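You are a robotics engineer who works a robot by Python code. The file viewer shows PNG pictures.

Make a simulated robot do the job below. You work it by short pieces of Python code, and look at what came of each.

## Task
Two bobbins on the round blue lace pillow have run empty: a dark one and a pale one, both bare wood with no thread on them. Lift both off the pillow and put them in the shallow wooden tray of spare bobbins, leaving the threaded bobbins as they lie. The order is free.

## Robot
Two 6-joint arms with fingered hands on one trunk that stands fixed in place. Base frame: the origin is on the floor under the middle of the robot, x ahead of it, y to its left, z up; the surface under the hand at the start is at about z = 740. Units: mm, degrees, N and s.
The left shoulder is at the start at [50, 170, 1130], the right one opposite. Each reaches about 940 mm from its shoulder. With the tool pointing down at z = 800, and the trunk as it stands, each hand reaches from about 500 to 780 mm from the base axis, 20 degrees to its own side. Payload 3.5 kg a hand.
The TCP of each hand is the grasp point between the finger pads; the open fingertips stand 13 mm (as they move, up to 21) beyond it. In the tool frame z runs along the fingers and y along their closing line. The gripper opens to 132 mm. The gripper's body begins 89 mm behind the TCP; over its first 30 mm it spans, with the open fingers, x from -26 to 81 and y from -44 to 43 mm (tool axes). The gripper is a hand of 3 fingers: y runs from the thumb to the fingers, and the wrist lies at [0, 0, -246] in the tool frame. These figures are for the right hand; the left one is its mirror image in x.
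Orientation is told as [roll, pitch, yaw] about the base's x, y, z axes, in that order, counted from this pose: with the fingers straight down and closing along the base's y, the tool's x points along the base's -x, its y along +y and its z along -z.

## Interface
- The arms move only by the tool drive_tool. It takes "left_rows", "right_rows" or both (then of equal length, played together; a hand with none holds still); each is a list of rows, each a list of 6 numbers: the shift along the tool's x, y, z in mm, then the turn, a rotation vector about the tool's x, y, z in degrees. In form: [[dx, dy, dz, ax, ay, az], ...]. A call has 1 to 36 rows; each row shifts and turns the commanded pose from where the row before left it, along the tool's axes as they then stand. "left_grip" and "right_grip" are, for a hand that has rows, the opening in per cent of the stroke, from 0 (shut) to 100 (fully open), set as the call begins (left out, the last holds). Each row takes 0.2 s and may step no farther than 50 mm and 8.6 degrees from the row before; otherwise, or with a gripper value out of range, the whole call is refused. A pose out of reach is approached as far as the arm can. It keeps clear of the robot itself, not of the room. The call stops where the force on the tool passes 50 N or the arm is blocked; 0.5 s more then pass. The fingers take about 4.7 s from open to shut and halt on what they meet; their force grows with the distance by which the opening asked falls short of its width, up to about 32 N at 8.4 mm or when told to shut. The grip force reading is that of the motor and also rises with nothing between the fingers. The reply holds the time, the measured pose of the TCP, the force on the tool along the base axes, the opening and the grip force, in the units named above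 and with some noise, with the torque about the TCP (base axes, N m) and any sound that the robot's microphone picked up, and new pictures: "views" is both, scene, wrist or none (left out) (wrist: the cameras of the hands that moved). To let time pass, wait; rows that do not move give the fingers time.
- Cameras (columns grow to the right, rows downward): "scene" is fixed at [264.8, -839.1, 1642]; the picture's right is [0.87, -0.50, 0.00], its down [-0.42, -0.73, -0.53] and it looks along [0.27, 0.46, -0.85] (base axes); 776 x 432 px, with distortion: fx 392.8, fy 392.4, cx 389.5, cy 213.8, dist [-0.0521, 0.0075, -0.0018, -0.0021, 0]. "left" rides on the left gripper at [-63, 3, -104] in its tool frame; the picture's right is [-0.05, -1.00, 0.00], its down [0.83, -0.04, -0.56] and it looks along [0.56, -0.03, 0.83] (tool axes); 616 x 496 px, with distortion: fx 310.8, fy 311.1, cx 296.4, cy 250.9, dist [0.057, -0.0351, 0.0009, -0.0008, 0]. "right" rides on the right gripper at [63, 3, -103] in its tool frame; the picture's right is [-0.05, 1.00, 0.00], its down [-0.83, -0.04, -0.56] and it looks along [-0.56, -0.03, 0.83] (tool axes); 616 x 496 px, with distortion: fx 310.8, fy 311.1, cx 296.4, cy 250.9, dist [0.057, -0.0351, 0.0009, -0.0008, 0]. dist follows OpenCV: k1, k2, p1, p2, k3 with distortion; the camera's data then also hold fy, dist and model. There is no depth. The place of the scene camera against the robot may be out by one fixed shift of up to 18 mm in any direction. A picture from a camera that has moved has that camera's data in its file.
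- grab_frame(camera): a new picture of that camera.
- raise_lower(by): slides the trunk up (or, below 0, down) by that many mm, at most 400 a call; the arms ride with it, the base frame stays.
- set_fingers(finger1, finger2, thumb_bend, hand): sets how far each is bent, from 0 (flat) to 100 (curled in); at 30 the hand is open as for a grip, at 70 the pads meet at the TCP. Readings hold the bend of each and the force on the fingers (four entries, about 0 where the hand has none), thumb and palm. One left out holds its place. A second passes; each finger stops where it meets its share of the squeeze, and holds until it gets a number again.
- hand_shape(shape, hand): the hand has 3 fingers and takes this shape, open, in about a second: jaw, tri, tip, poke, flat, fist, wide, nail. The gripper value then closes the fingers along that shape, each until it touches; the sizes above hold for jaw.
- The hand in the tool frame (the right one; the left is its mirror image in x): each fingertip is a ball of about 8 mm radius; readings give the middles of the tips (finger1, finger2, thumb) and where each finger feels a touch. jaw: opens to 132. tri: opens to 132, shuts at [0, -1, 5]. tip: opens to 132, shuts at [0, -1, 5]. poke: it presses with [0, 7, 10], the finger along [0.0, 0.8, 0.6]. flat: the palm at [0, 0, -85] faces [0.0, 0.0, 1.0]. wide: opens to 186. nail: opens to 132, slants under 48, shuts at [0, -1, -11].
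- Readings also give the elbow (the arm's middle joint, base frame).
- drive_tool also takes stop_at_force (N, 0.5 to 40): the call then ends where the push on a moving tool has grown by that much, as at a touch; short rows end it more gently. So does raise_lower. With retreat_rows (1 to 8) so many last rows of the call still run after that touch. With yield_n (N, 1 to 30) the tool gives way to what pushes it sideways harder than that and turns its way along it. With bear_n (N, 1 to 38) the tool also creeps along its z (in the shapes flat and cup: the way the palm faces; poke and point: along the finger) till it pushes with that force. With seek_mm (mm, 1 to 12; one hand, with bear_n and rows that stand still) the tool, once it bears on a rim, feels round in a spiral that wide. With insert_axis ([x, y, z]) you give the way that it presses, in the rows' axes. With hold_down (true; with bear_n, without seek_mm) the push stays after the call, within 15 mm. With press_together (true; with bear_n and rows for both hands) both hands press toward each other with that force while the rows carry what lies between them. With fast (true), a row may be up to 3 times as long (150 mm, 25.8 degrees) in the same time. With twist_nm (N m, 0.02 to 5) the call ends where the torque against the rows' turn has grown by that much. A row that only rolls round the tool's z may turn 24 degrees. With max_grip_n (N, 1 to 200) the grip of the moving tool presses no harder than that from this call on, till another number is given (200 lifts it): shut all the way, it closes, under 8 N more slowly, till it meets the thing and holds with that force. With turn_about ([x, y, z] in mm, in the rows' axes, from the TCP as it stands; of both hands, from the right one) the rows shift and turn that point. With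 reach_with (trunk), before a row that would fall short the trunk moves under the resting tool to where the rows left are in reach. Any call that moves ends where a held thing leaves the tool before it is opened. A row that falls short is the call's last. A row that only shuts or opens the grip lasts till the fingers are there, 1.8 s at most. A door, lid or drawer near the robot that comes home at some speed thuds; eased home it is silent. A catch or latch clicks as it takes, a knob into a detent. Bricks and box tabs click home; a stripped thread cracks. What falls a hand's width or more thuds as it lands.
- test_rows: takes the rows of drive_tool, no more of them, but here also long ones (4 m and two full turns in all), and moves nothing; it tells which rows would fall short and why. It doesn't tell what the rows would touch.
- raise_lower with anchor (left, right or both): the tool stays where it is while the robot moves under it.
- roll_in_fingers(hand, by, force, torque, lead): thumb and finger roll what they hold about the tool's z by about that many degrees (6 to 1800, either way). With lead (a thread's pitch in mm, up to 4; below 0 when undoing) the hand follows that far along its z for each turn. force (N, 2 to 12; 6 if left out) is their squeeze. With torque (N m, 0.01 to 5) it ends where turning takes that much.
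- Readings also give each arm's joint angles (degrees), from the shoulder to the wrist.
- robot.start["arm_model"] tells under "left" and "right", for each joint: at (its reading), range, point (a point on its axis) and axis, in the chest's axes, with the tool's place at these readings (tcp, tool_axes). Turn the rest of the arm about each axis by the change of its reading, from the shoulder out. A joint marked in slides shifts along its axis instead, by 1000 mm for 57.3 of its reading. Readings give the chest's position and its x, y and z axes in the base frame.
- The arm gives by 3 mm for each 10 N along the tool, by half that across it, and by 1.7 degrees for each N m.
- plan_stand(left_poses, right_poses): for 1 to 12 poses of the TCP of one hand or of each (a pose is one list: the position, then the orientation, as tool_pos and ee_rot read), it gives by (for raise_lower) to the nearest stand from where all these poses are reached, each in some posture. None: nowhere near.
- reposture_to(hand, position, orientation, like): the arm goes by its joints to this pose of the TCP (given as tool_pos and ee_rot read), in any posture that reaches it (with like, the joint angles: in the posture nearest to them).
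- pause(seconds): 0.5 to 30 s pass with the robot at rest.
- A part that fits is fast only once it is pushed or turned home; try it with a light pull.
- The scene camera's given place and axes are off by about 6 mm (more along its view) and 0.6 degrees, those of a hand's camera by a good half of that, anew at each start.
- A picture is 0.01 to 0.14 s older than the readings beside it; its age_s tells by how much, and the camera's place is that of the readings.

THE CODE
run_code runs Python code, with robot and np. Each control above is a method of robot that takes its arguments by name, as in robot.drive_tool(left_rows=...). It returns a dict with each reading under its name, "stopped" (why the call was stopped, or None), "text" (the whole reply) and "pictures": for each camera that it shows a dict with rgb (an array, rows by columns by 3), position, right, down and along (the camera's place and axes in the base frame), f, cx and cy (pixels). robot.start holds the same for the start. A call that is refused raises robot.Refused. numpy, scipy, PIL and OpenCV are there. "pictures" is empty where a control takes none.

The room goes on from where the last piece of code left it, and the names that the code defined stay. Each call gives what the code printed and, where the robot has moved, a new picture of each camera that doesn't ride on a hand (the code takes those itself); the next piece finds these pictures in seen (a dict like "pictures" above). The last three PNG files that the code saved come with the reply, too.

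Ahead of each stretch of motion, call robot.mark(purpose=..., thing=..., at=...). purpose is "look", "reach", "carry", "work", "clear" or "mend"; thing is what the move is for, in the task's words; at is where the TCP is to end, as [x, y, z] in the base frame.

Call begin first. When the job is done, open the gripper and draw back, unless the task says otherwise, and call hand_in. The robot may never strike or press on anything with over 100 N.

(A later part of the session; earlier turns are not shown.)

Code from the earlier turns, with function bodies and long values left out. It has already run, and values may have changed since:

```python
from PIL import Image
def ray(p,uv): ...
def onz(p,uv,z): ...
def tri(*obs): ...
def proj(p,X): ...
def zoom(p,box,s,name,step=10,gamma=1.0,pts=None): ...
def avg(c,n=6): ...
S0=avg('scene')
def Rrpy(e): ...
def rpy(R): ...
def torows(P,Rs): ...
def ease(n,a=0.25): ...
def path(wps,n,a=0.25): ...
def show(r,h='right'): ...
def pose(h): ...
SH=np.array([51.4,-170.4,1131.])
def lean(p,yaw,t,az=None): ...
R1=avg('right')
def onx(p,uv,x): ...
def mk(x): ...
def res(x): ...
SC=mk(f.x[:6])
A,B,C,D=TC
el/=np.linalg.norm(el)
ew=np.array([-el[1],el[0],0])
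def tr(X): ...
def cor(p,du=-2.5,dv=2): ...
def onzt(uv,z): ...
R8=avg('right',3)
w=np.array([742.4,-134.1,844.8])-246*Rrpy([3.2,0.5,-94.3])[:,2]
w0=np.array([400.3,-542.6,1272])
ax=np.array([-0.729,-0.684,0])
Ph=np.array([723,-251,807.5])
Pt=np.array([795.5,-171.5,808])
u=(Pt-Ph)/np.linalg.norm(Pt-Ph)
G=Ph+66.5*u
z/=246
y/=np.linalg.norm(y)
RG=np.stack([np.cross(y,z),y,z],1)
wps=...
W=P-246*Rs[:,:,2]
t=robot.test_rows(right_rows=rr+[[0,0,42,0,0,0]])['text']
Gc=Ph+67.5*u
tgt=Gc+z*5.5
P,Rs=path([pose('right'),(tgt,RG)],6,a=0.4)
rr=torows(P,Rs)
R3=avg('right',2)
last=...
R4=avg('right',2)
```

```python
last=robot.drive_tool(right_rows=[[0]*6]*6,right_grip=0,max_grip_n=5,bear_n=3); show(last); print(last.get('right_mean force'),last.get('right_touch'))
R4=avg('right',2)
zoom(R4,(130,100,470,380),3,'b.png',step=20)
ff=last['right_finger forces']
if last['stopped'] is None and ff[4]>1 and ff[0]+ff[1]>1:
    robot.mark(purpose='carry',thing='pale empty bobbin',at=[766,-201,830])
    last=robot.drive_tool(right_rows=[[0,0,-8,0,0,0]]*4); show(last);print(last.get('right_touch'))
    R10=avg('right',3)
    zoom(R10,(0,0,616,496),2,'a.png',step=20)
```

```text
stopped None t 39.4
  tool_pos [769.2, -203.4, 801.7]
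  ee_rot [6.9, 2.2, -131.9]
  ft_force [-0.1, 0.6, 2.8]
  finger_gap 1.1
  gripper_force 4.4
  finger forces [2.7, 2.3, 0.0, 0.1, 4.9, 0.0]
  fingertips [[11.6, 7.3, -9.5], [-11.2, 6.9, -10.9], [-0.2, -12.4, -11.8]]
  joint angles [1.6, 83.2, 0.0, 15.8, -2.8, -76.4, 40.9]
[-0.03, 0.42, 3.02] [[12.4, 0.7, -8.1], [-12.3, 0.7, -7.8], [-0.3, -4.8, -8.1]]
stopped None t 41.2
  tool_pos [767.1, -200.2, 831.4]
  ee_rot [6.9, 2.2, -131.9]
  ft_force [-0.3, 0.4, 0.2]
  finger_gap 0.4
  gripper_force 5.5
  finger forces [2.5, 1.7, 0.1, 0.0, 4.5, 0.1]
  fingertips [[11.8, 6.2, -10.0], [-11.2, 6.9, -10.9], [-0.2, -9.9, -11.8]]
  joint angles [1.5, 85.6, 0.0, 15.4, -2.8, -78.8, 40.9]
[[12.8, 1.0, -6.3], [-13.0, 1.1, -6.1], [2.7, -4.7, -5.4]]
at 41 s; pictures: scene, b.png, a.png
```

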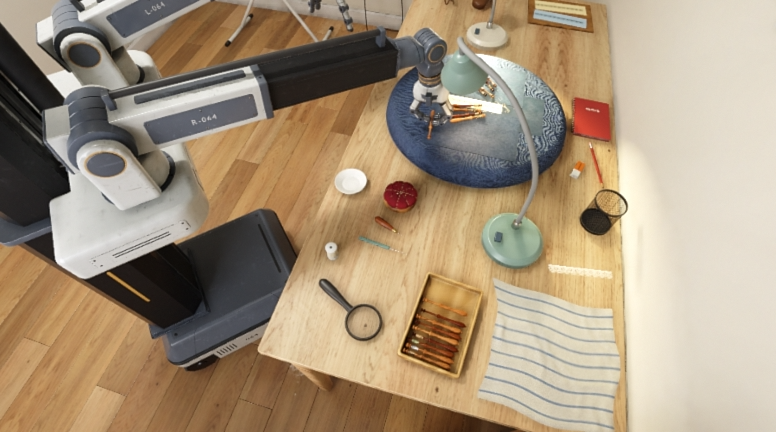

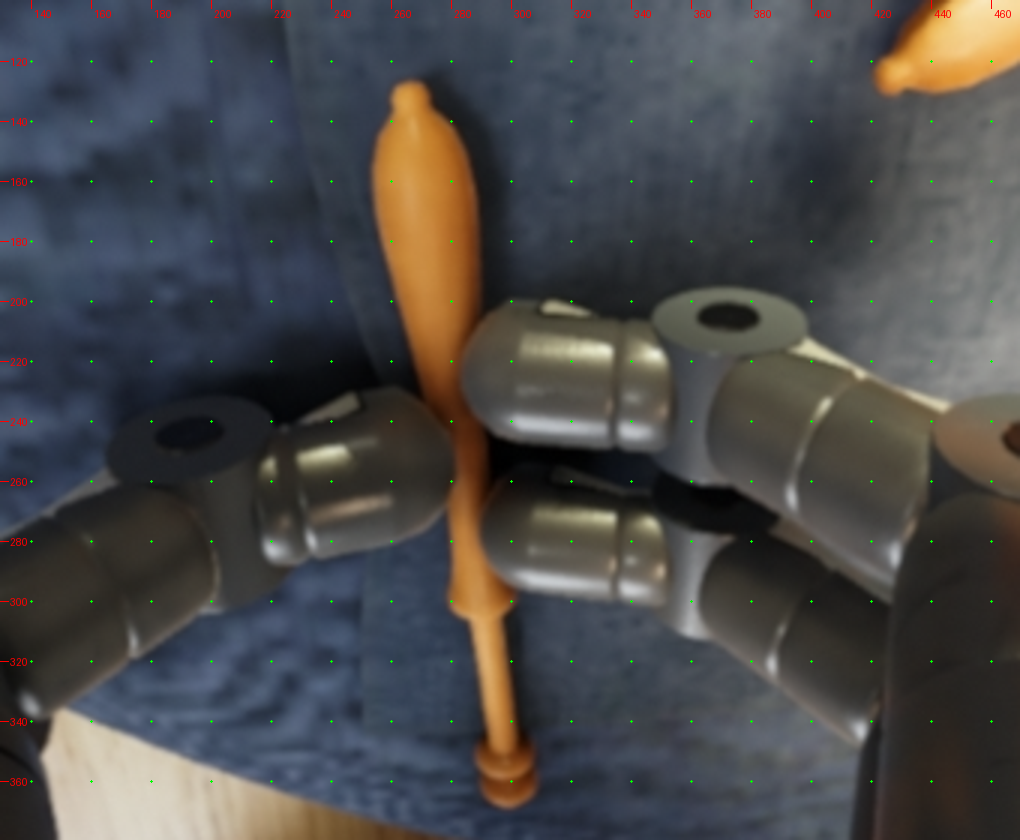

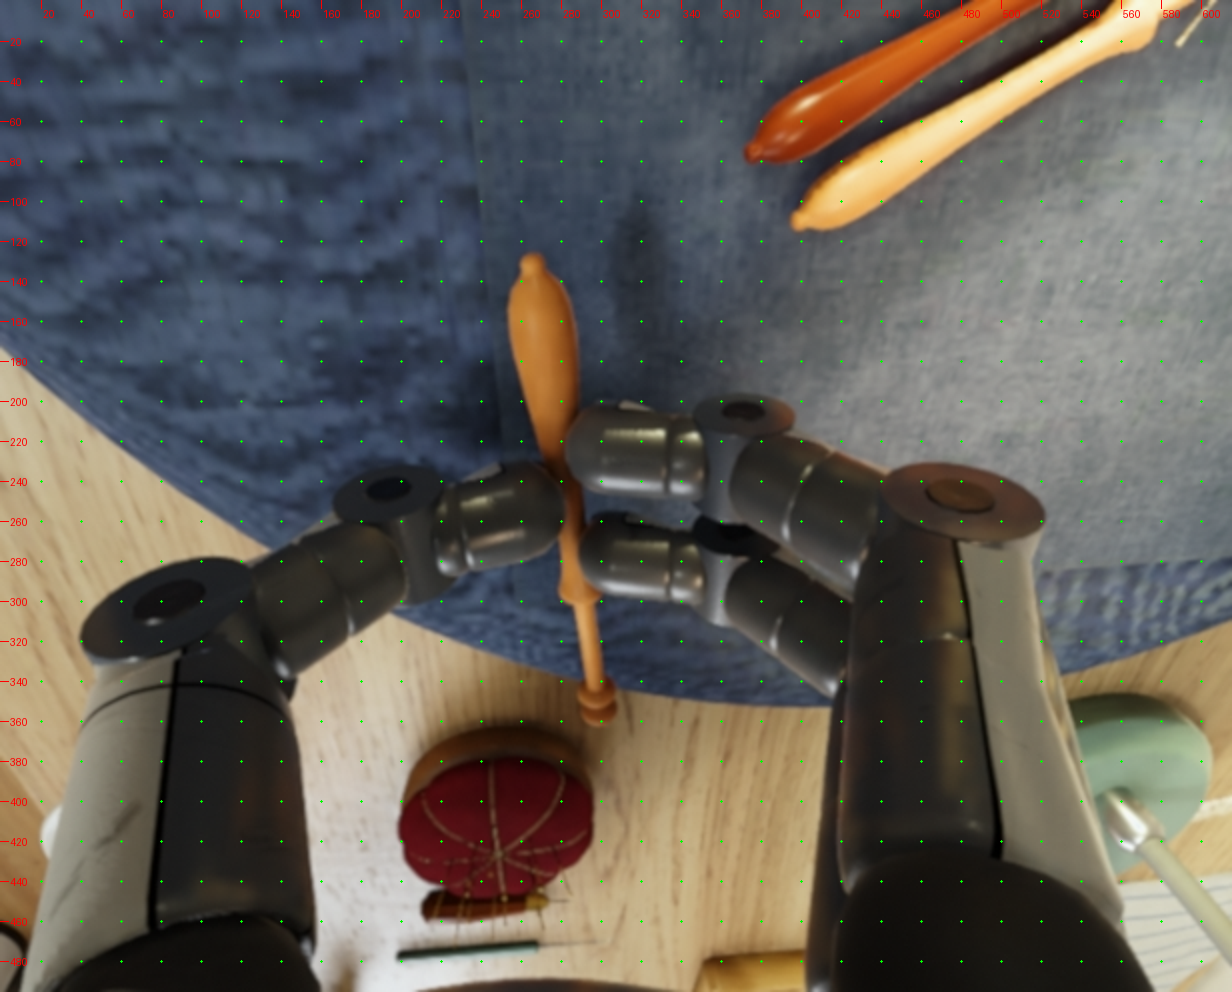

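```python
bt=onzt((265,127),-4);bc=onzt((289,295),-3);bh=onzt((299,357),-3);print(bt,bc,bh,np.linalg.norm(bt-bh))
ang=np.degrees(np.arctan2((bt-bh)[1],(bt-bh)[0]));print(ang)
yawT=-230.3+ang
T2=A+51.5*el+76*ew; T2[2]=750
RT2=lean(T2,yawT,4)
print([ (tr(T2+RT2@b),round((T2+RT2@b)[2],1)) for b in (bt,bc,bh)],np.linalg.norm(T2-246*RT2[:,2]-SH))
tgt=T2-RT2[:,2]*50
wps=[pose('right'),([640,-198,870],lean([640,-200],-142,7,-20)),([530,-340,880],lean([530,-340],-176,5)),([520,-540,852],lean([520,-540],-214,4)),(tgt,RT2)]
P,Rs=path(wps,24)
rr=torows(P,Rs)
W=P-246*Rs[:,:,2]; print(np.linalg.norm(W[:,:2]-[765.5,-301],axis=1).round(),np.linalg.norm(np.array(rr)[:,:3],axis=1).max())
Cm=P+Rs@np.array([90,0,-130.]);print(np.linalg.norm(Cm-[765.5,-301,1058],axis=1).min())
t=robot.test_rows(right_rows=rr+[[0,0,50,0,0,0]])['text'];print(t)
if t.startswith('every'):
    robot.mark(purpose='carry',thing='pale empty bobbin',at=[float(x) for x in tgt])
    last=robot.drive_tool(right_rows=rr)
    show(last)
    R11=avg('right')
    zoom(R11,(0,0,616,496),2,'a.png',step=20,pts=proj(cor(R11,-4,3),[T2+RT2@b for b in (bt,bc,bh)]))
```

```text
[43.3 -5.7 -4. ] [-23.8  -2.3  -3. ] [-63.9   0.4  -3. ] 107.37807038683457
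-3.256788810336438
[(array([ 48.3, 119.2]), np.float64(757.0)), (array([47.9, 52.2]), np.float64(751.4)), (array([48.3, 12.1]), np.float64(748.6))] 687.6980155141231
[117. 118. 121. 127. 138. 154. 175. 196. 211. 224. 238. 251. 259. 268.
 280. 296. 315. 336. 356. 374. 388. 399. 407. 411. 413.] 42.69616765542235
154.80285895300403
every row is in reach
right fingertips at the last pose, as now bent (base frame): [[544.0, -667.0, 761.0], [529.0, -648.0, 760.0], [550.0, -647.0, 762.0]]
stopped None t 46.7
  tool_pos [541.5, -653.6, 800.4]
  ee_rot [-0.8, 4.2, 125.9]
  ft_force [-1.0, -0.2, -0.2]
  finger_gap 0.4
  gripper_force 4.4
  finger forces [2.4, 1.8, 0.0, 0.0, 4.3, 0.0]
  fingertips [[11.8, 6.2, -10.0], [-11.2, 6.9, -10.9], [-0.2, -9.9, -11.8]]
  joint angles [44.7, 83.0, 0.0, 14.6, 0.2, -78.7, 99.3]
at 47 s; pictures: scene, a.png
```

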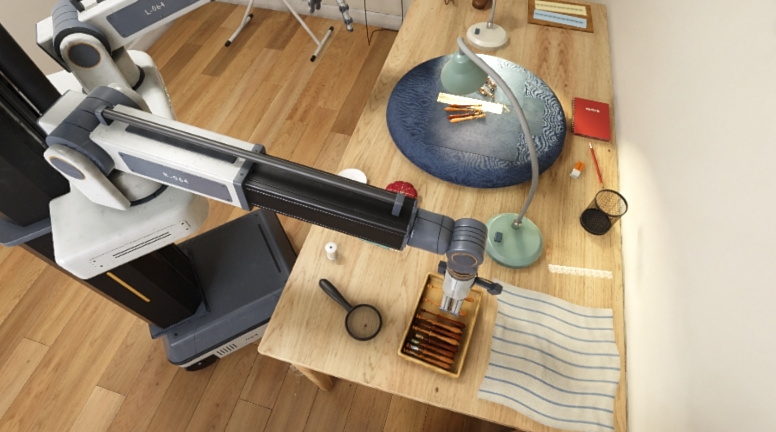

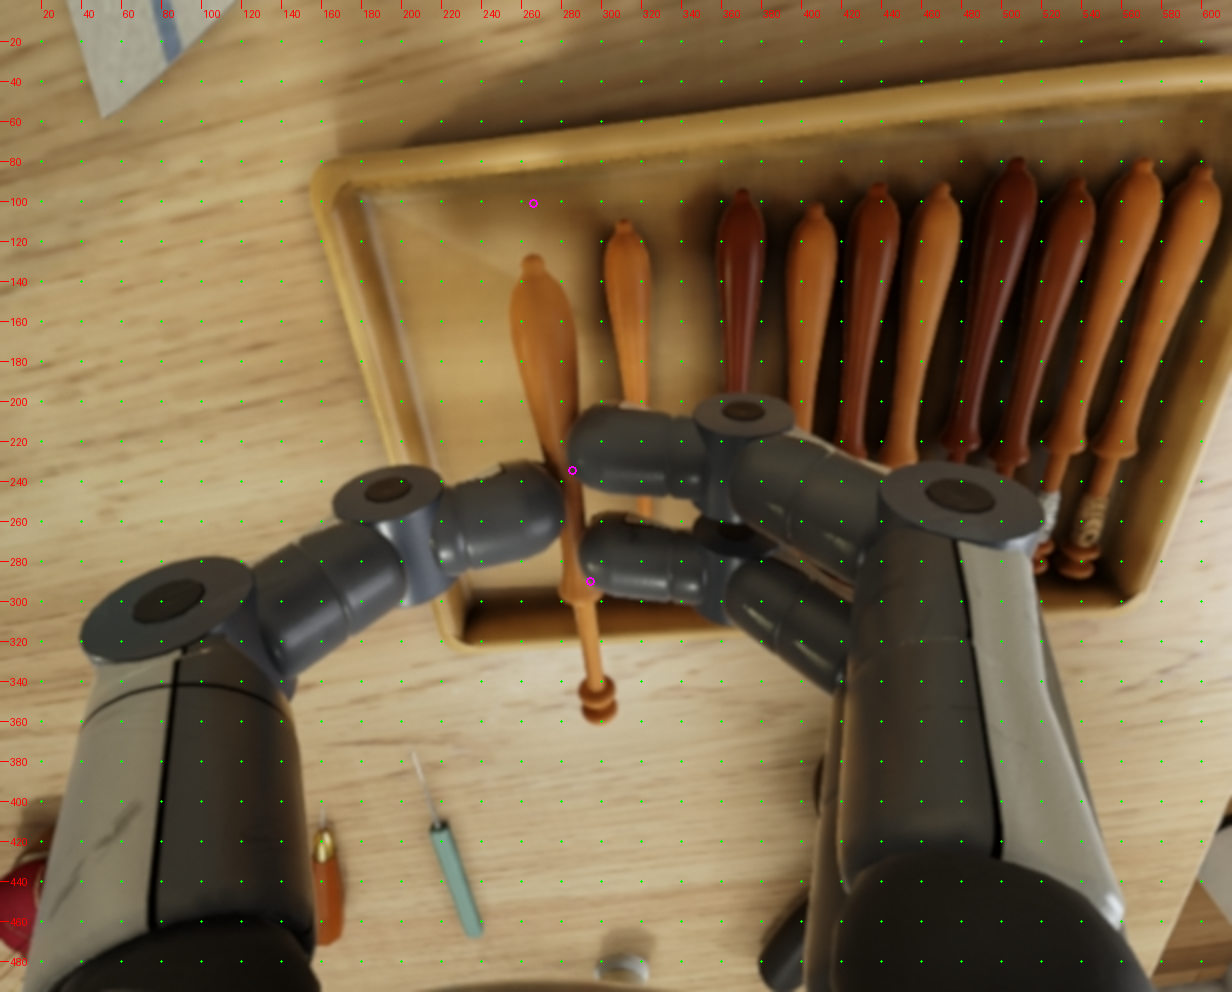

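```python
c=cor(R11,-4,3)
print([tr(onz(c,uv,z)) for uv,z in [((166,92),761),((232,320),761),((300,77),761),((300,318),761),((311,112),750),((370,96),750)]])
T2=A+49*el+73*ew; T2[2]=750
P,Rs=path([pose('right'),(T2,RT2)],10,a=0.1)
rr=torows(P,Rs)
robot.mark(purpose='carry',thing='pale empty bobbin',at=[float(x) for x in T2])
last=robot.drive_tool(right_rows=rr,stop_at_force=2.0)
show(last);print(tr(pose('right')[0]))
R12=avg('right',3)
zoom(R12,(0,0,616,496),2,'a.png',step=20)
```

```text
[array([  7.9, 127.1]), array([8.8, 2.8]), array([ 63.5, 126.3]), array([50.4,  0.1]), array([ 67.1, 112.1]), array([ 93.6, 115.4])]
stopped stopped in row 10 (right hand): the force on the tool changed by as much as was asked; the commanded pose now lies on the row's line, as far along as the tool got t 49.8
  tool_pos [543.4, -648.3, 748.1]
  ee_rot [-0.6, 3.7, 126.8]
  ft_force [0.6, -0.8, 0.3]
  finger_gap 0.4
  gripper_force 4.6
  finger forces [2.5, 1.9, 0.1, 0.0, 4.5, 0.0]
  fingertips [[11.8, 6.2, -10.0], [-11.2, 6.9, -10.9], [-0.2, -9.9, -11.8]]
  joint angles [44.2, 78.8, 0.0, 15.1, 0.1, -75.0, 98.9]
[48.4 70.2]
at 50 s; pictures: scene, a.png
```

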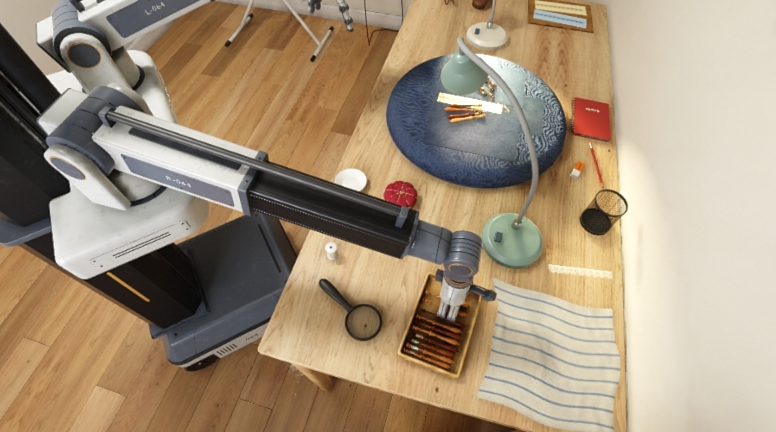

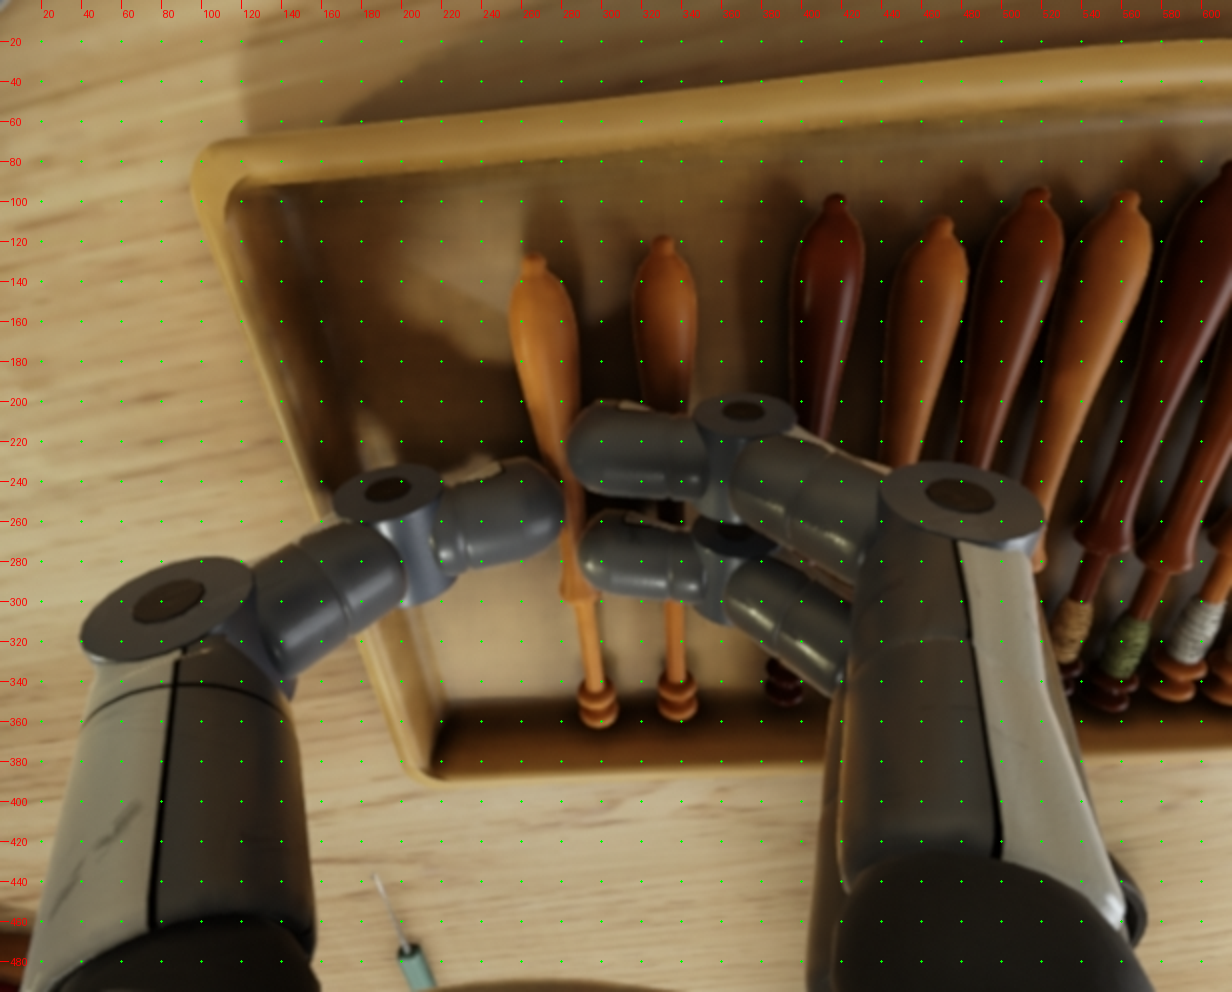

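```python
rel=[[0,0,-0.7,0,0,0]]*3+[[0,0,-3,0,0,0],[0,0,-8,0,0,0],[0,0,-16,0,0,0],[0,0,-20,0,0,0]]
end=np.array([470,-575,930.])
robot.mark(purpose='clear',thing='pale empty bobbin',at=[float(x) for x in end])
last=robot.drive_tool(right_rows=rel,right_grip=11)
show(last)
R13=avg('right',2)
zoom(R13,(0,0,616,496),2,'a.png',step=50)
if last['stopped'] is None and max(last['right_finger forces'])<0.6:
    p,R=pose('right')
    P,Rs=path([(p,R),(end,R)],10,a=0.3)
    last=robot.drive_tool(right_rows=torows(P,Rs),right_grip=100,max_grip_n=200)
    show(last)
    R14=avg('right',3);S14=avg('scene')
    zoom(R14,(0,0,616,496),2,'b.png',step=50)
    both=np.concatenate([S0['rgb'][20:400,310:640],S14['rgb'][20:400,310:640]],1)
    Image.fromarray(both).resize((1650,950),Image.BICUBIC).save('c.png')
```

```text
stopped None t 52.5
  tool_pos [537.8, -648.4, 798.6]
  ee_rot [-0.7, 3.7, 126.8]
  ft_force [0.3, -0.6, -0.7]
  finger_gap 13.1
  gripper_force 0.1
  finger forces [0.1, 0.0, 0.1, 0.0, 0.0, 0.1]
  fingertips [[11.3, 14.6, -10.8], [-11.9, 14.3, -11.0], [0.7, -17.1, -12.1]]
  joint angles [44.4, 82.8, 0.0, 14.4, 0.1, -79.0, 98.7]
stopped None t 54.7
  tool_pos [473.5, -573.9, 931.1]
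  ee_rot [-0.6, 3.7, 126.8]
  ft_force [0.5, -0.4, -0.5]
  finger_gap 131.9
  gripper_force 0.0
  finger forces [0.0, 0.0, 0.0, 0.1, 0.0, 0.1]
  fingertips [[12.0, 73.5, 6.6], [-11.4, 73.3, 5.4], [-0.7, -74.6, 4.0]]
  joint angles [43.7, 94.8, 0.0, 8.5, 0.0, -90.9, 99.5]
at 55 s; pictures: scene, a.png, b.png, c.png
```

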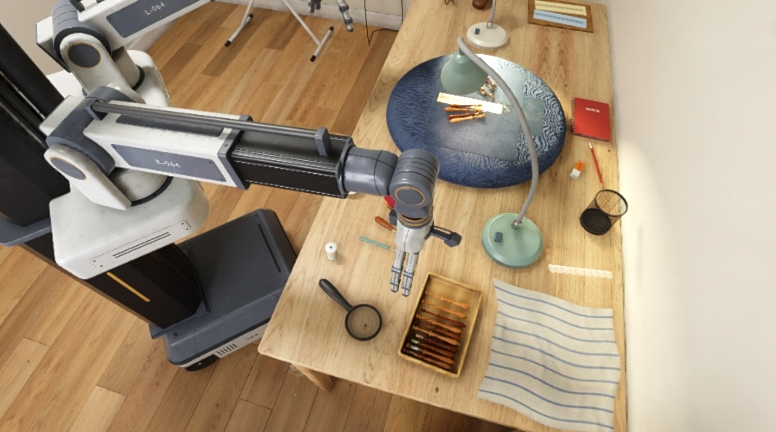

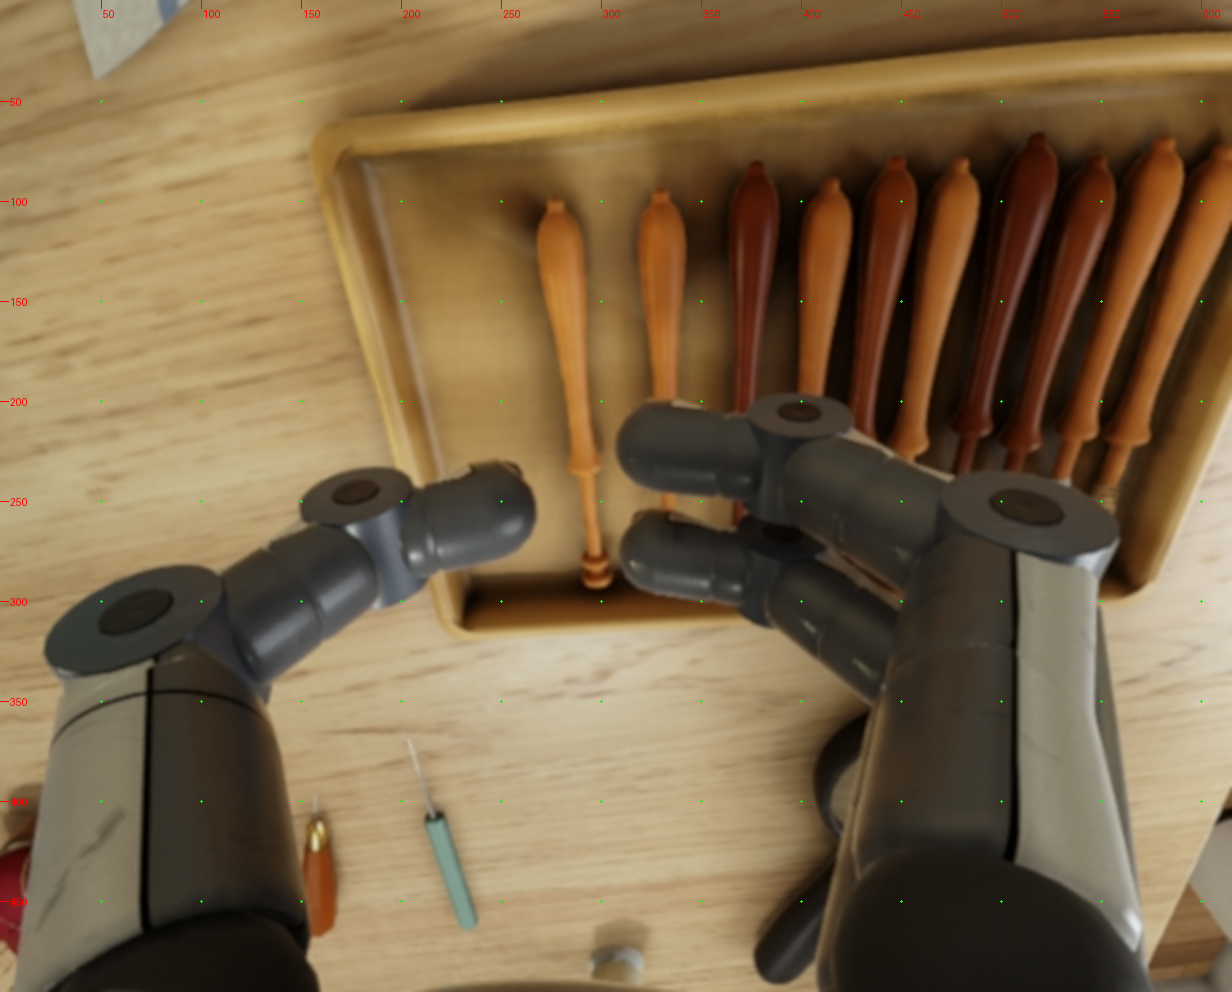

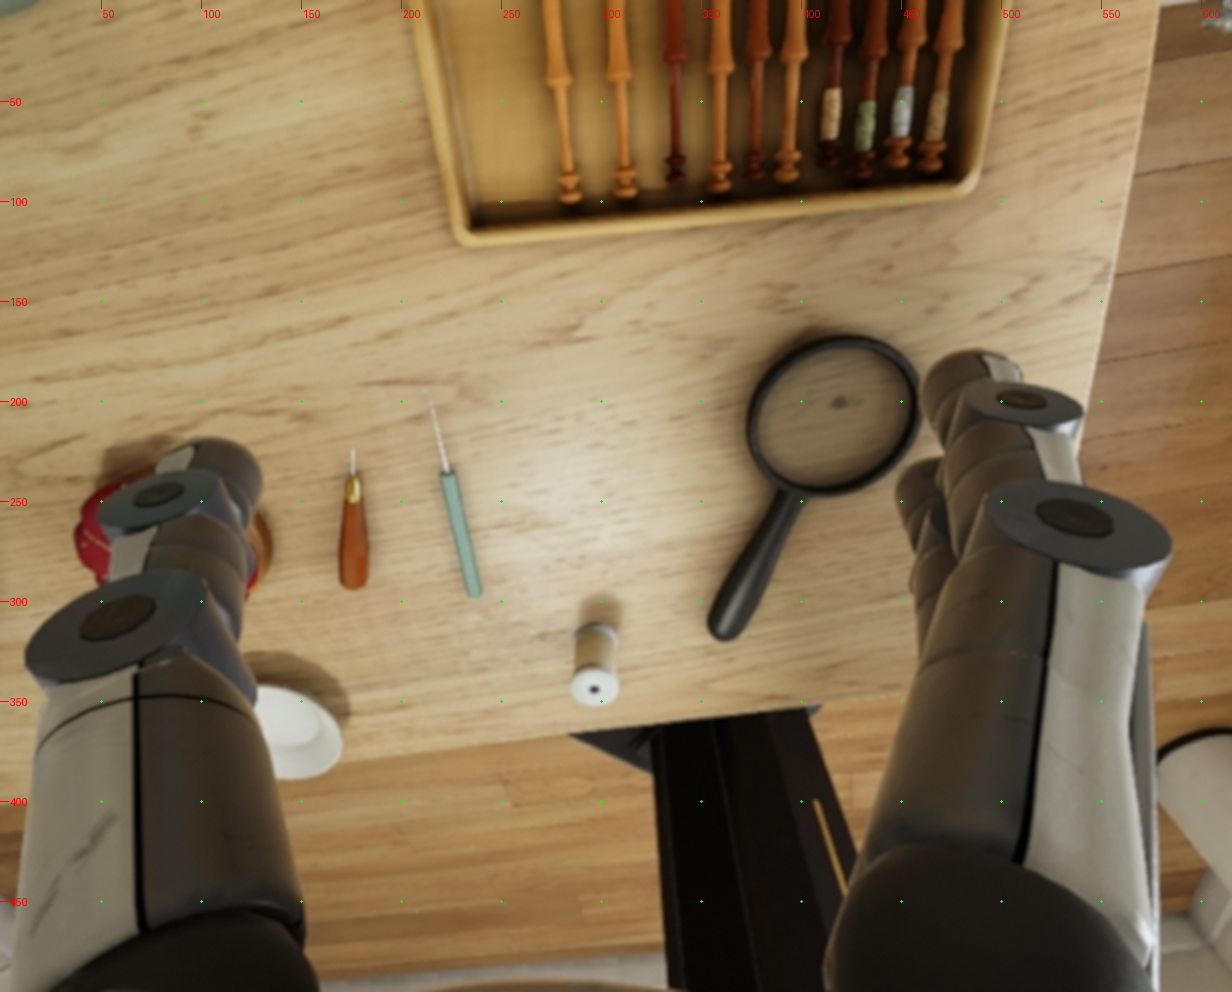

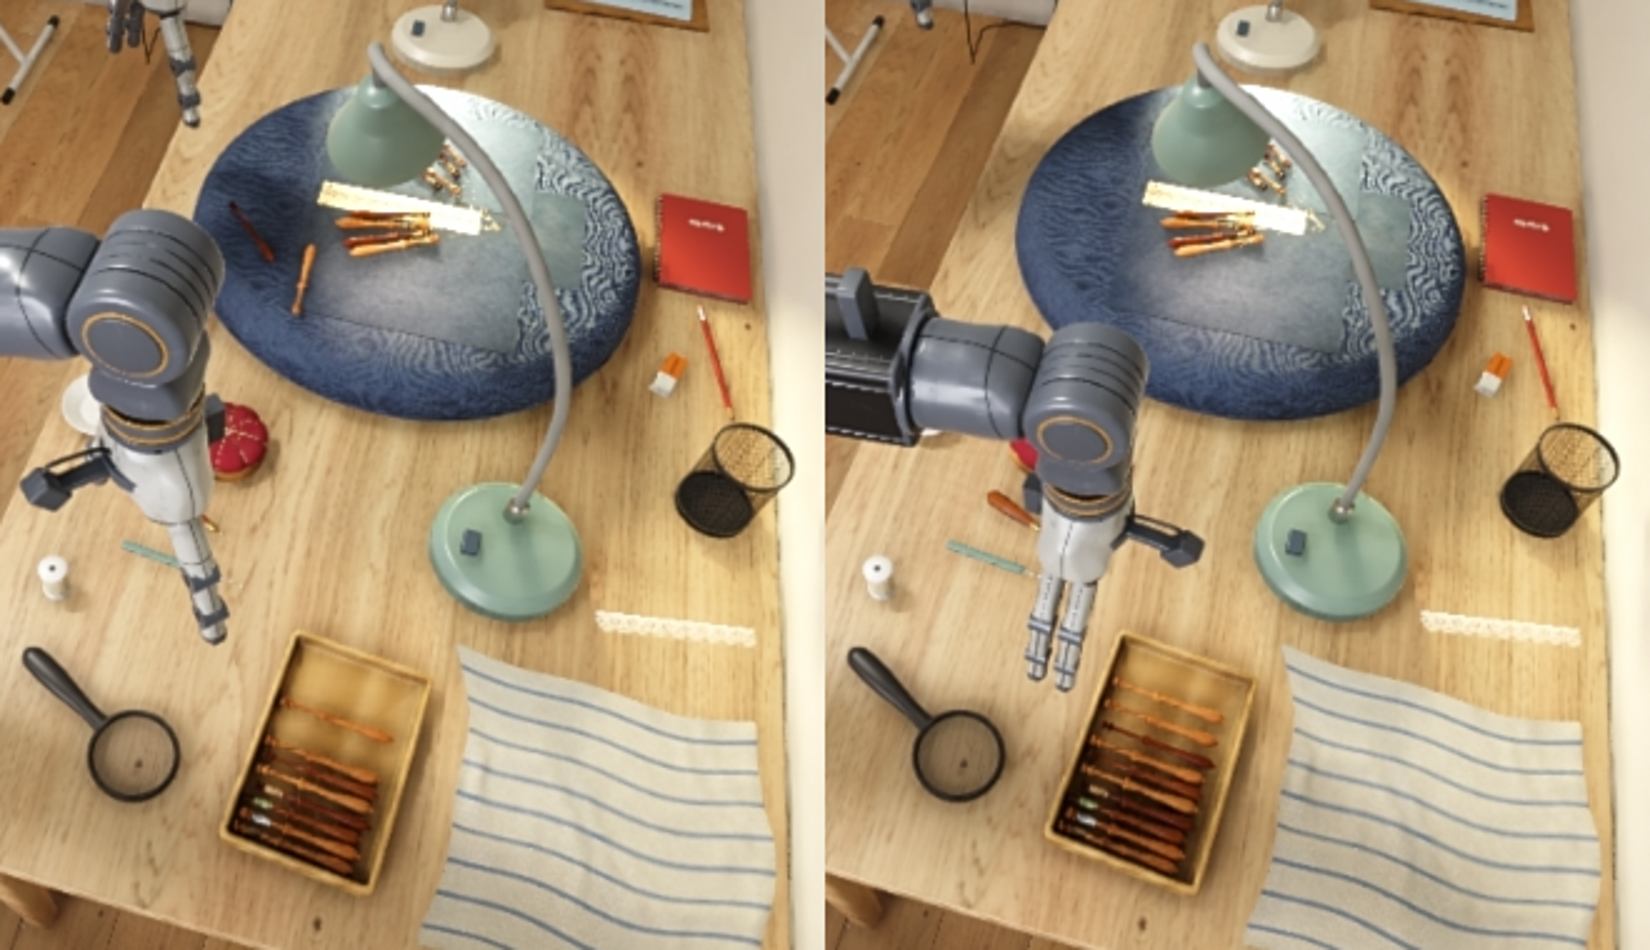

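Request:
hand_in()

```text
Handed in.
```

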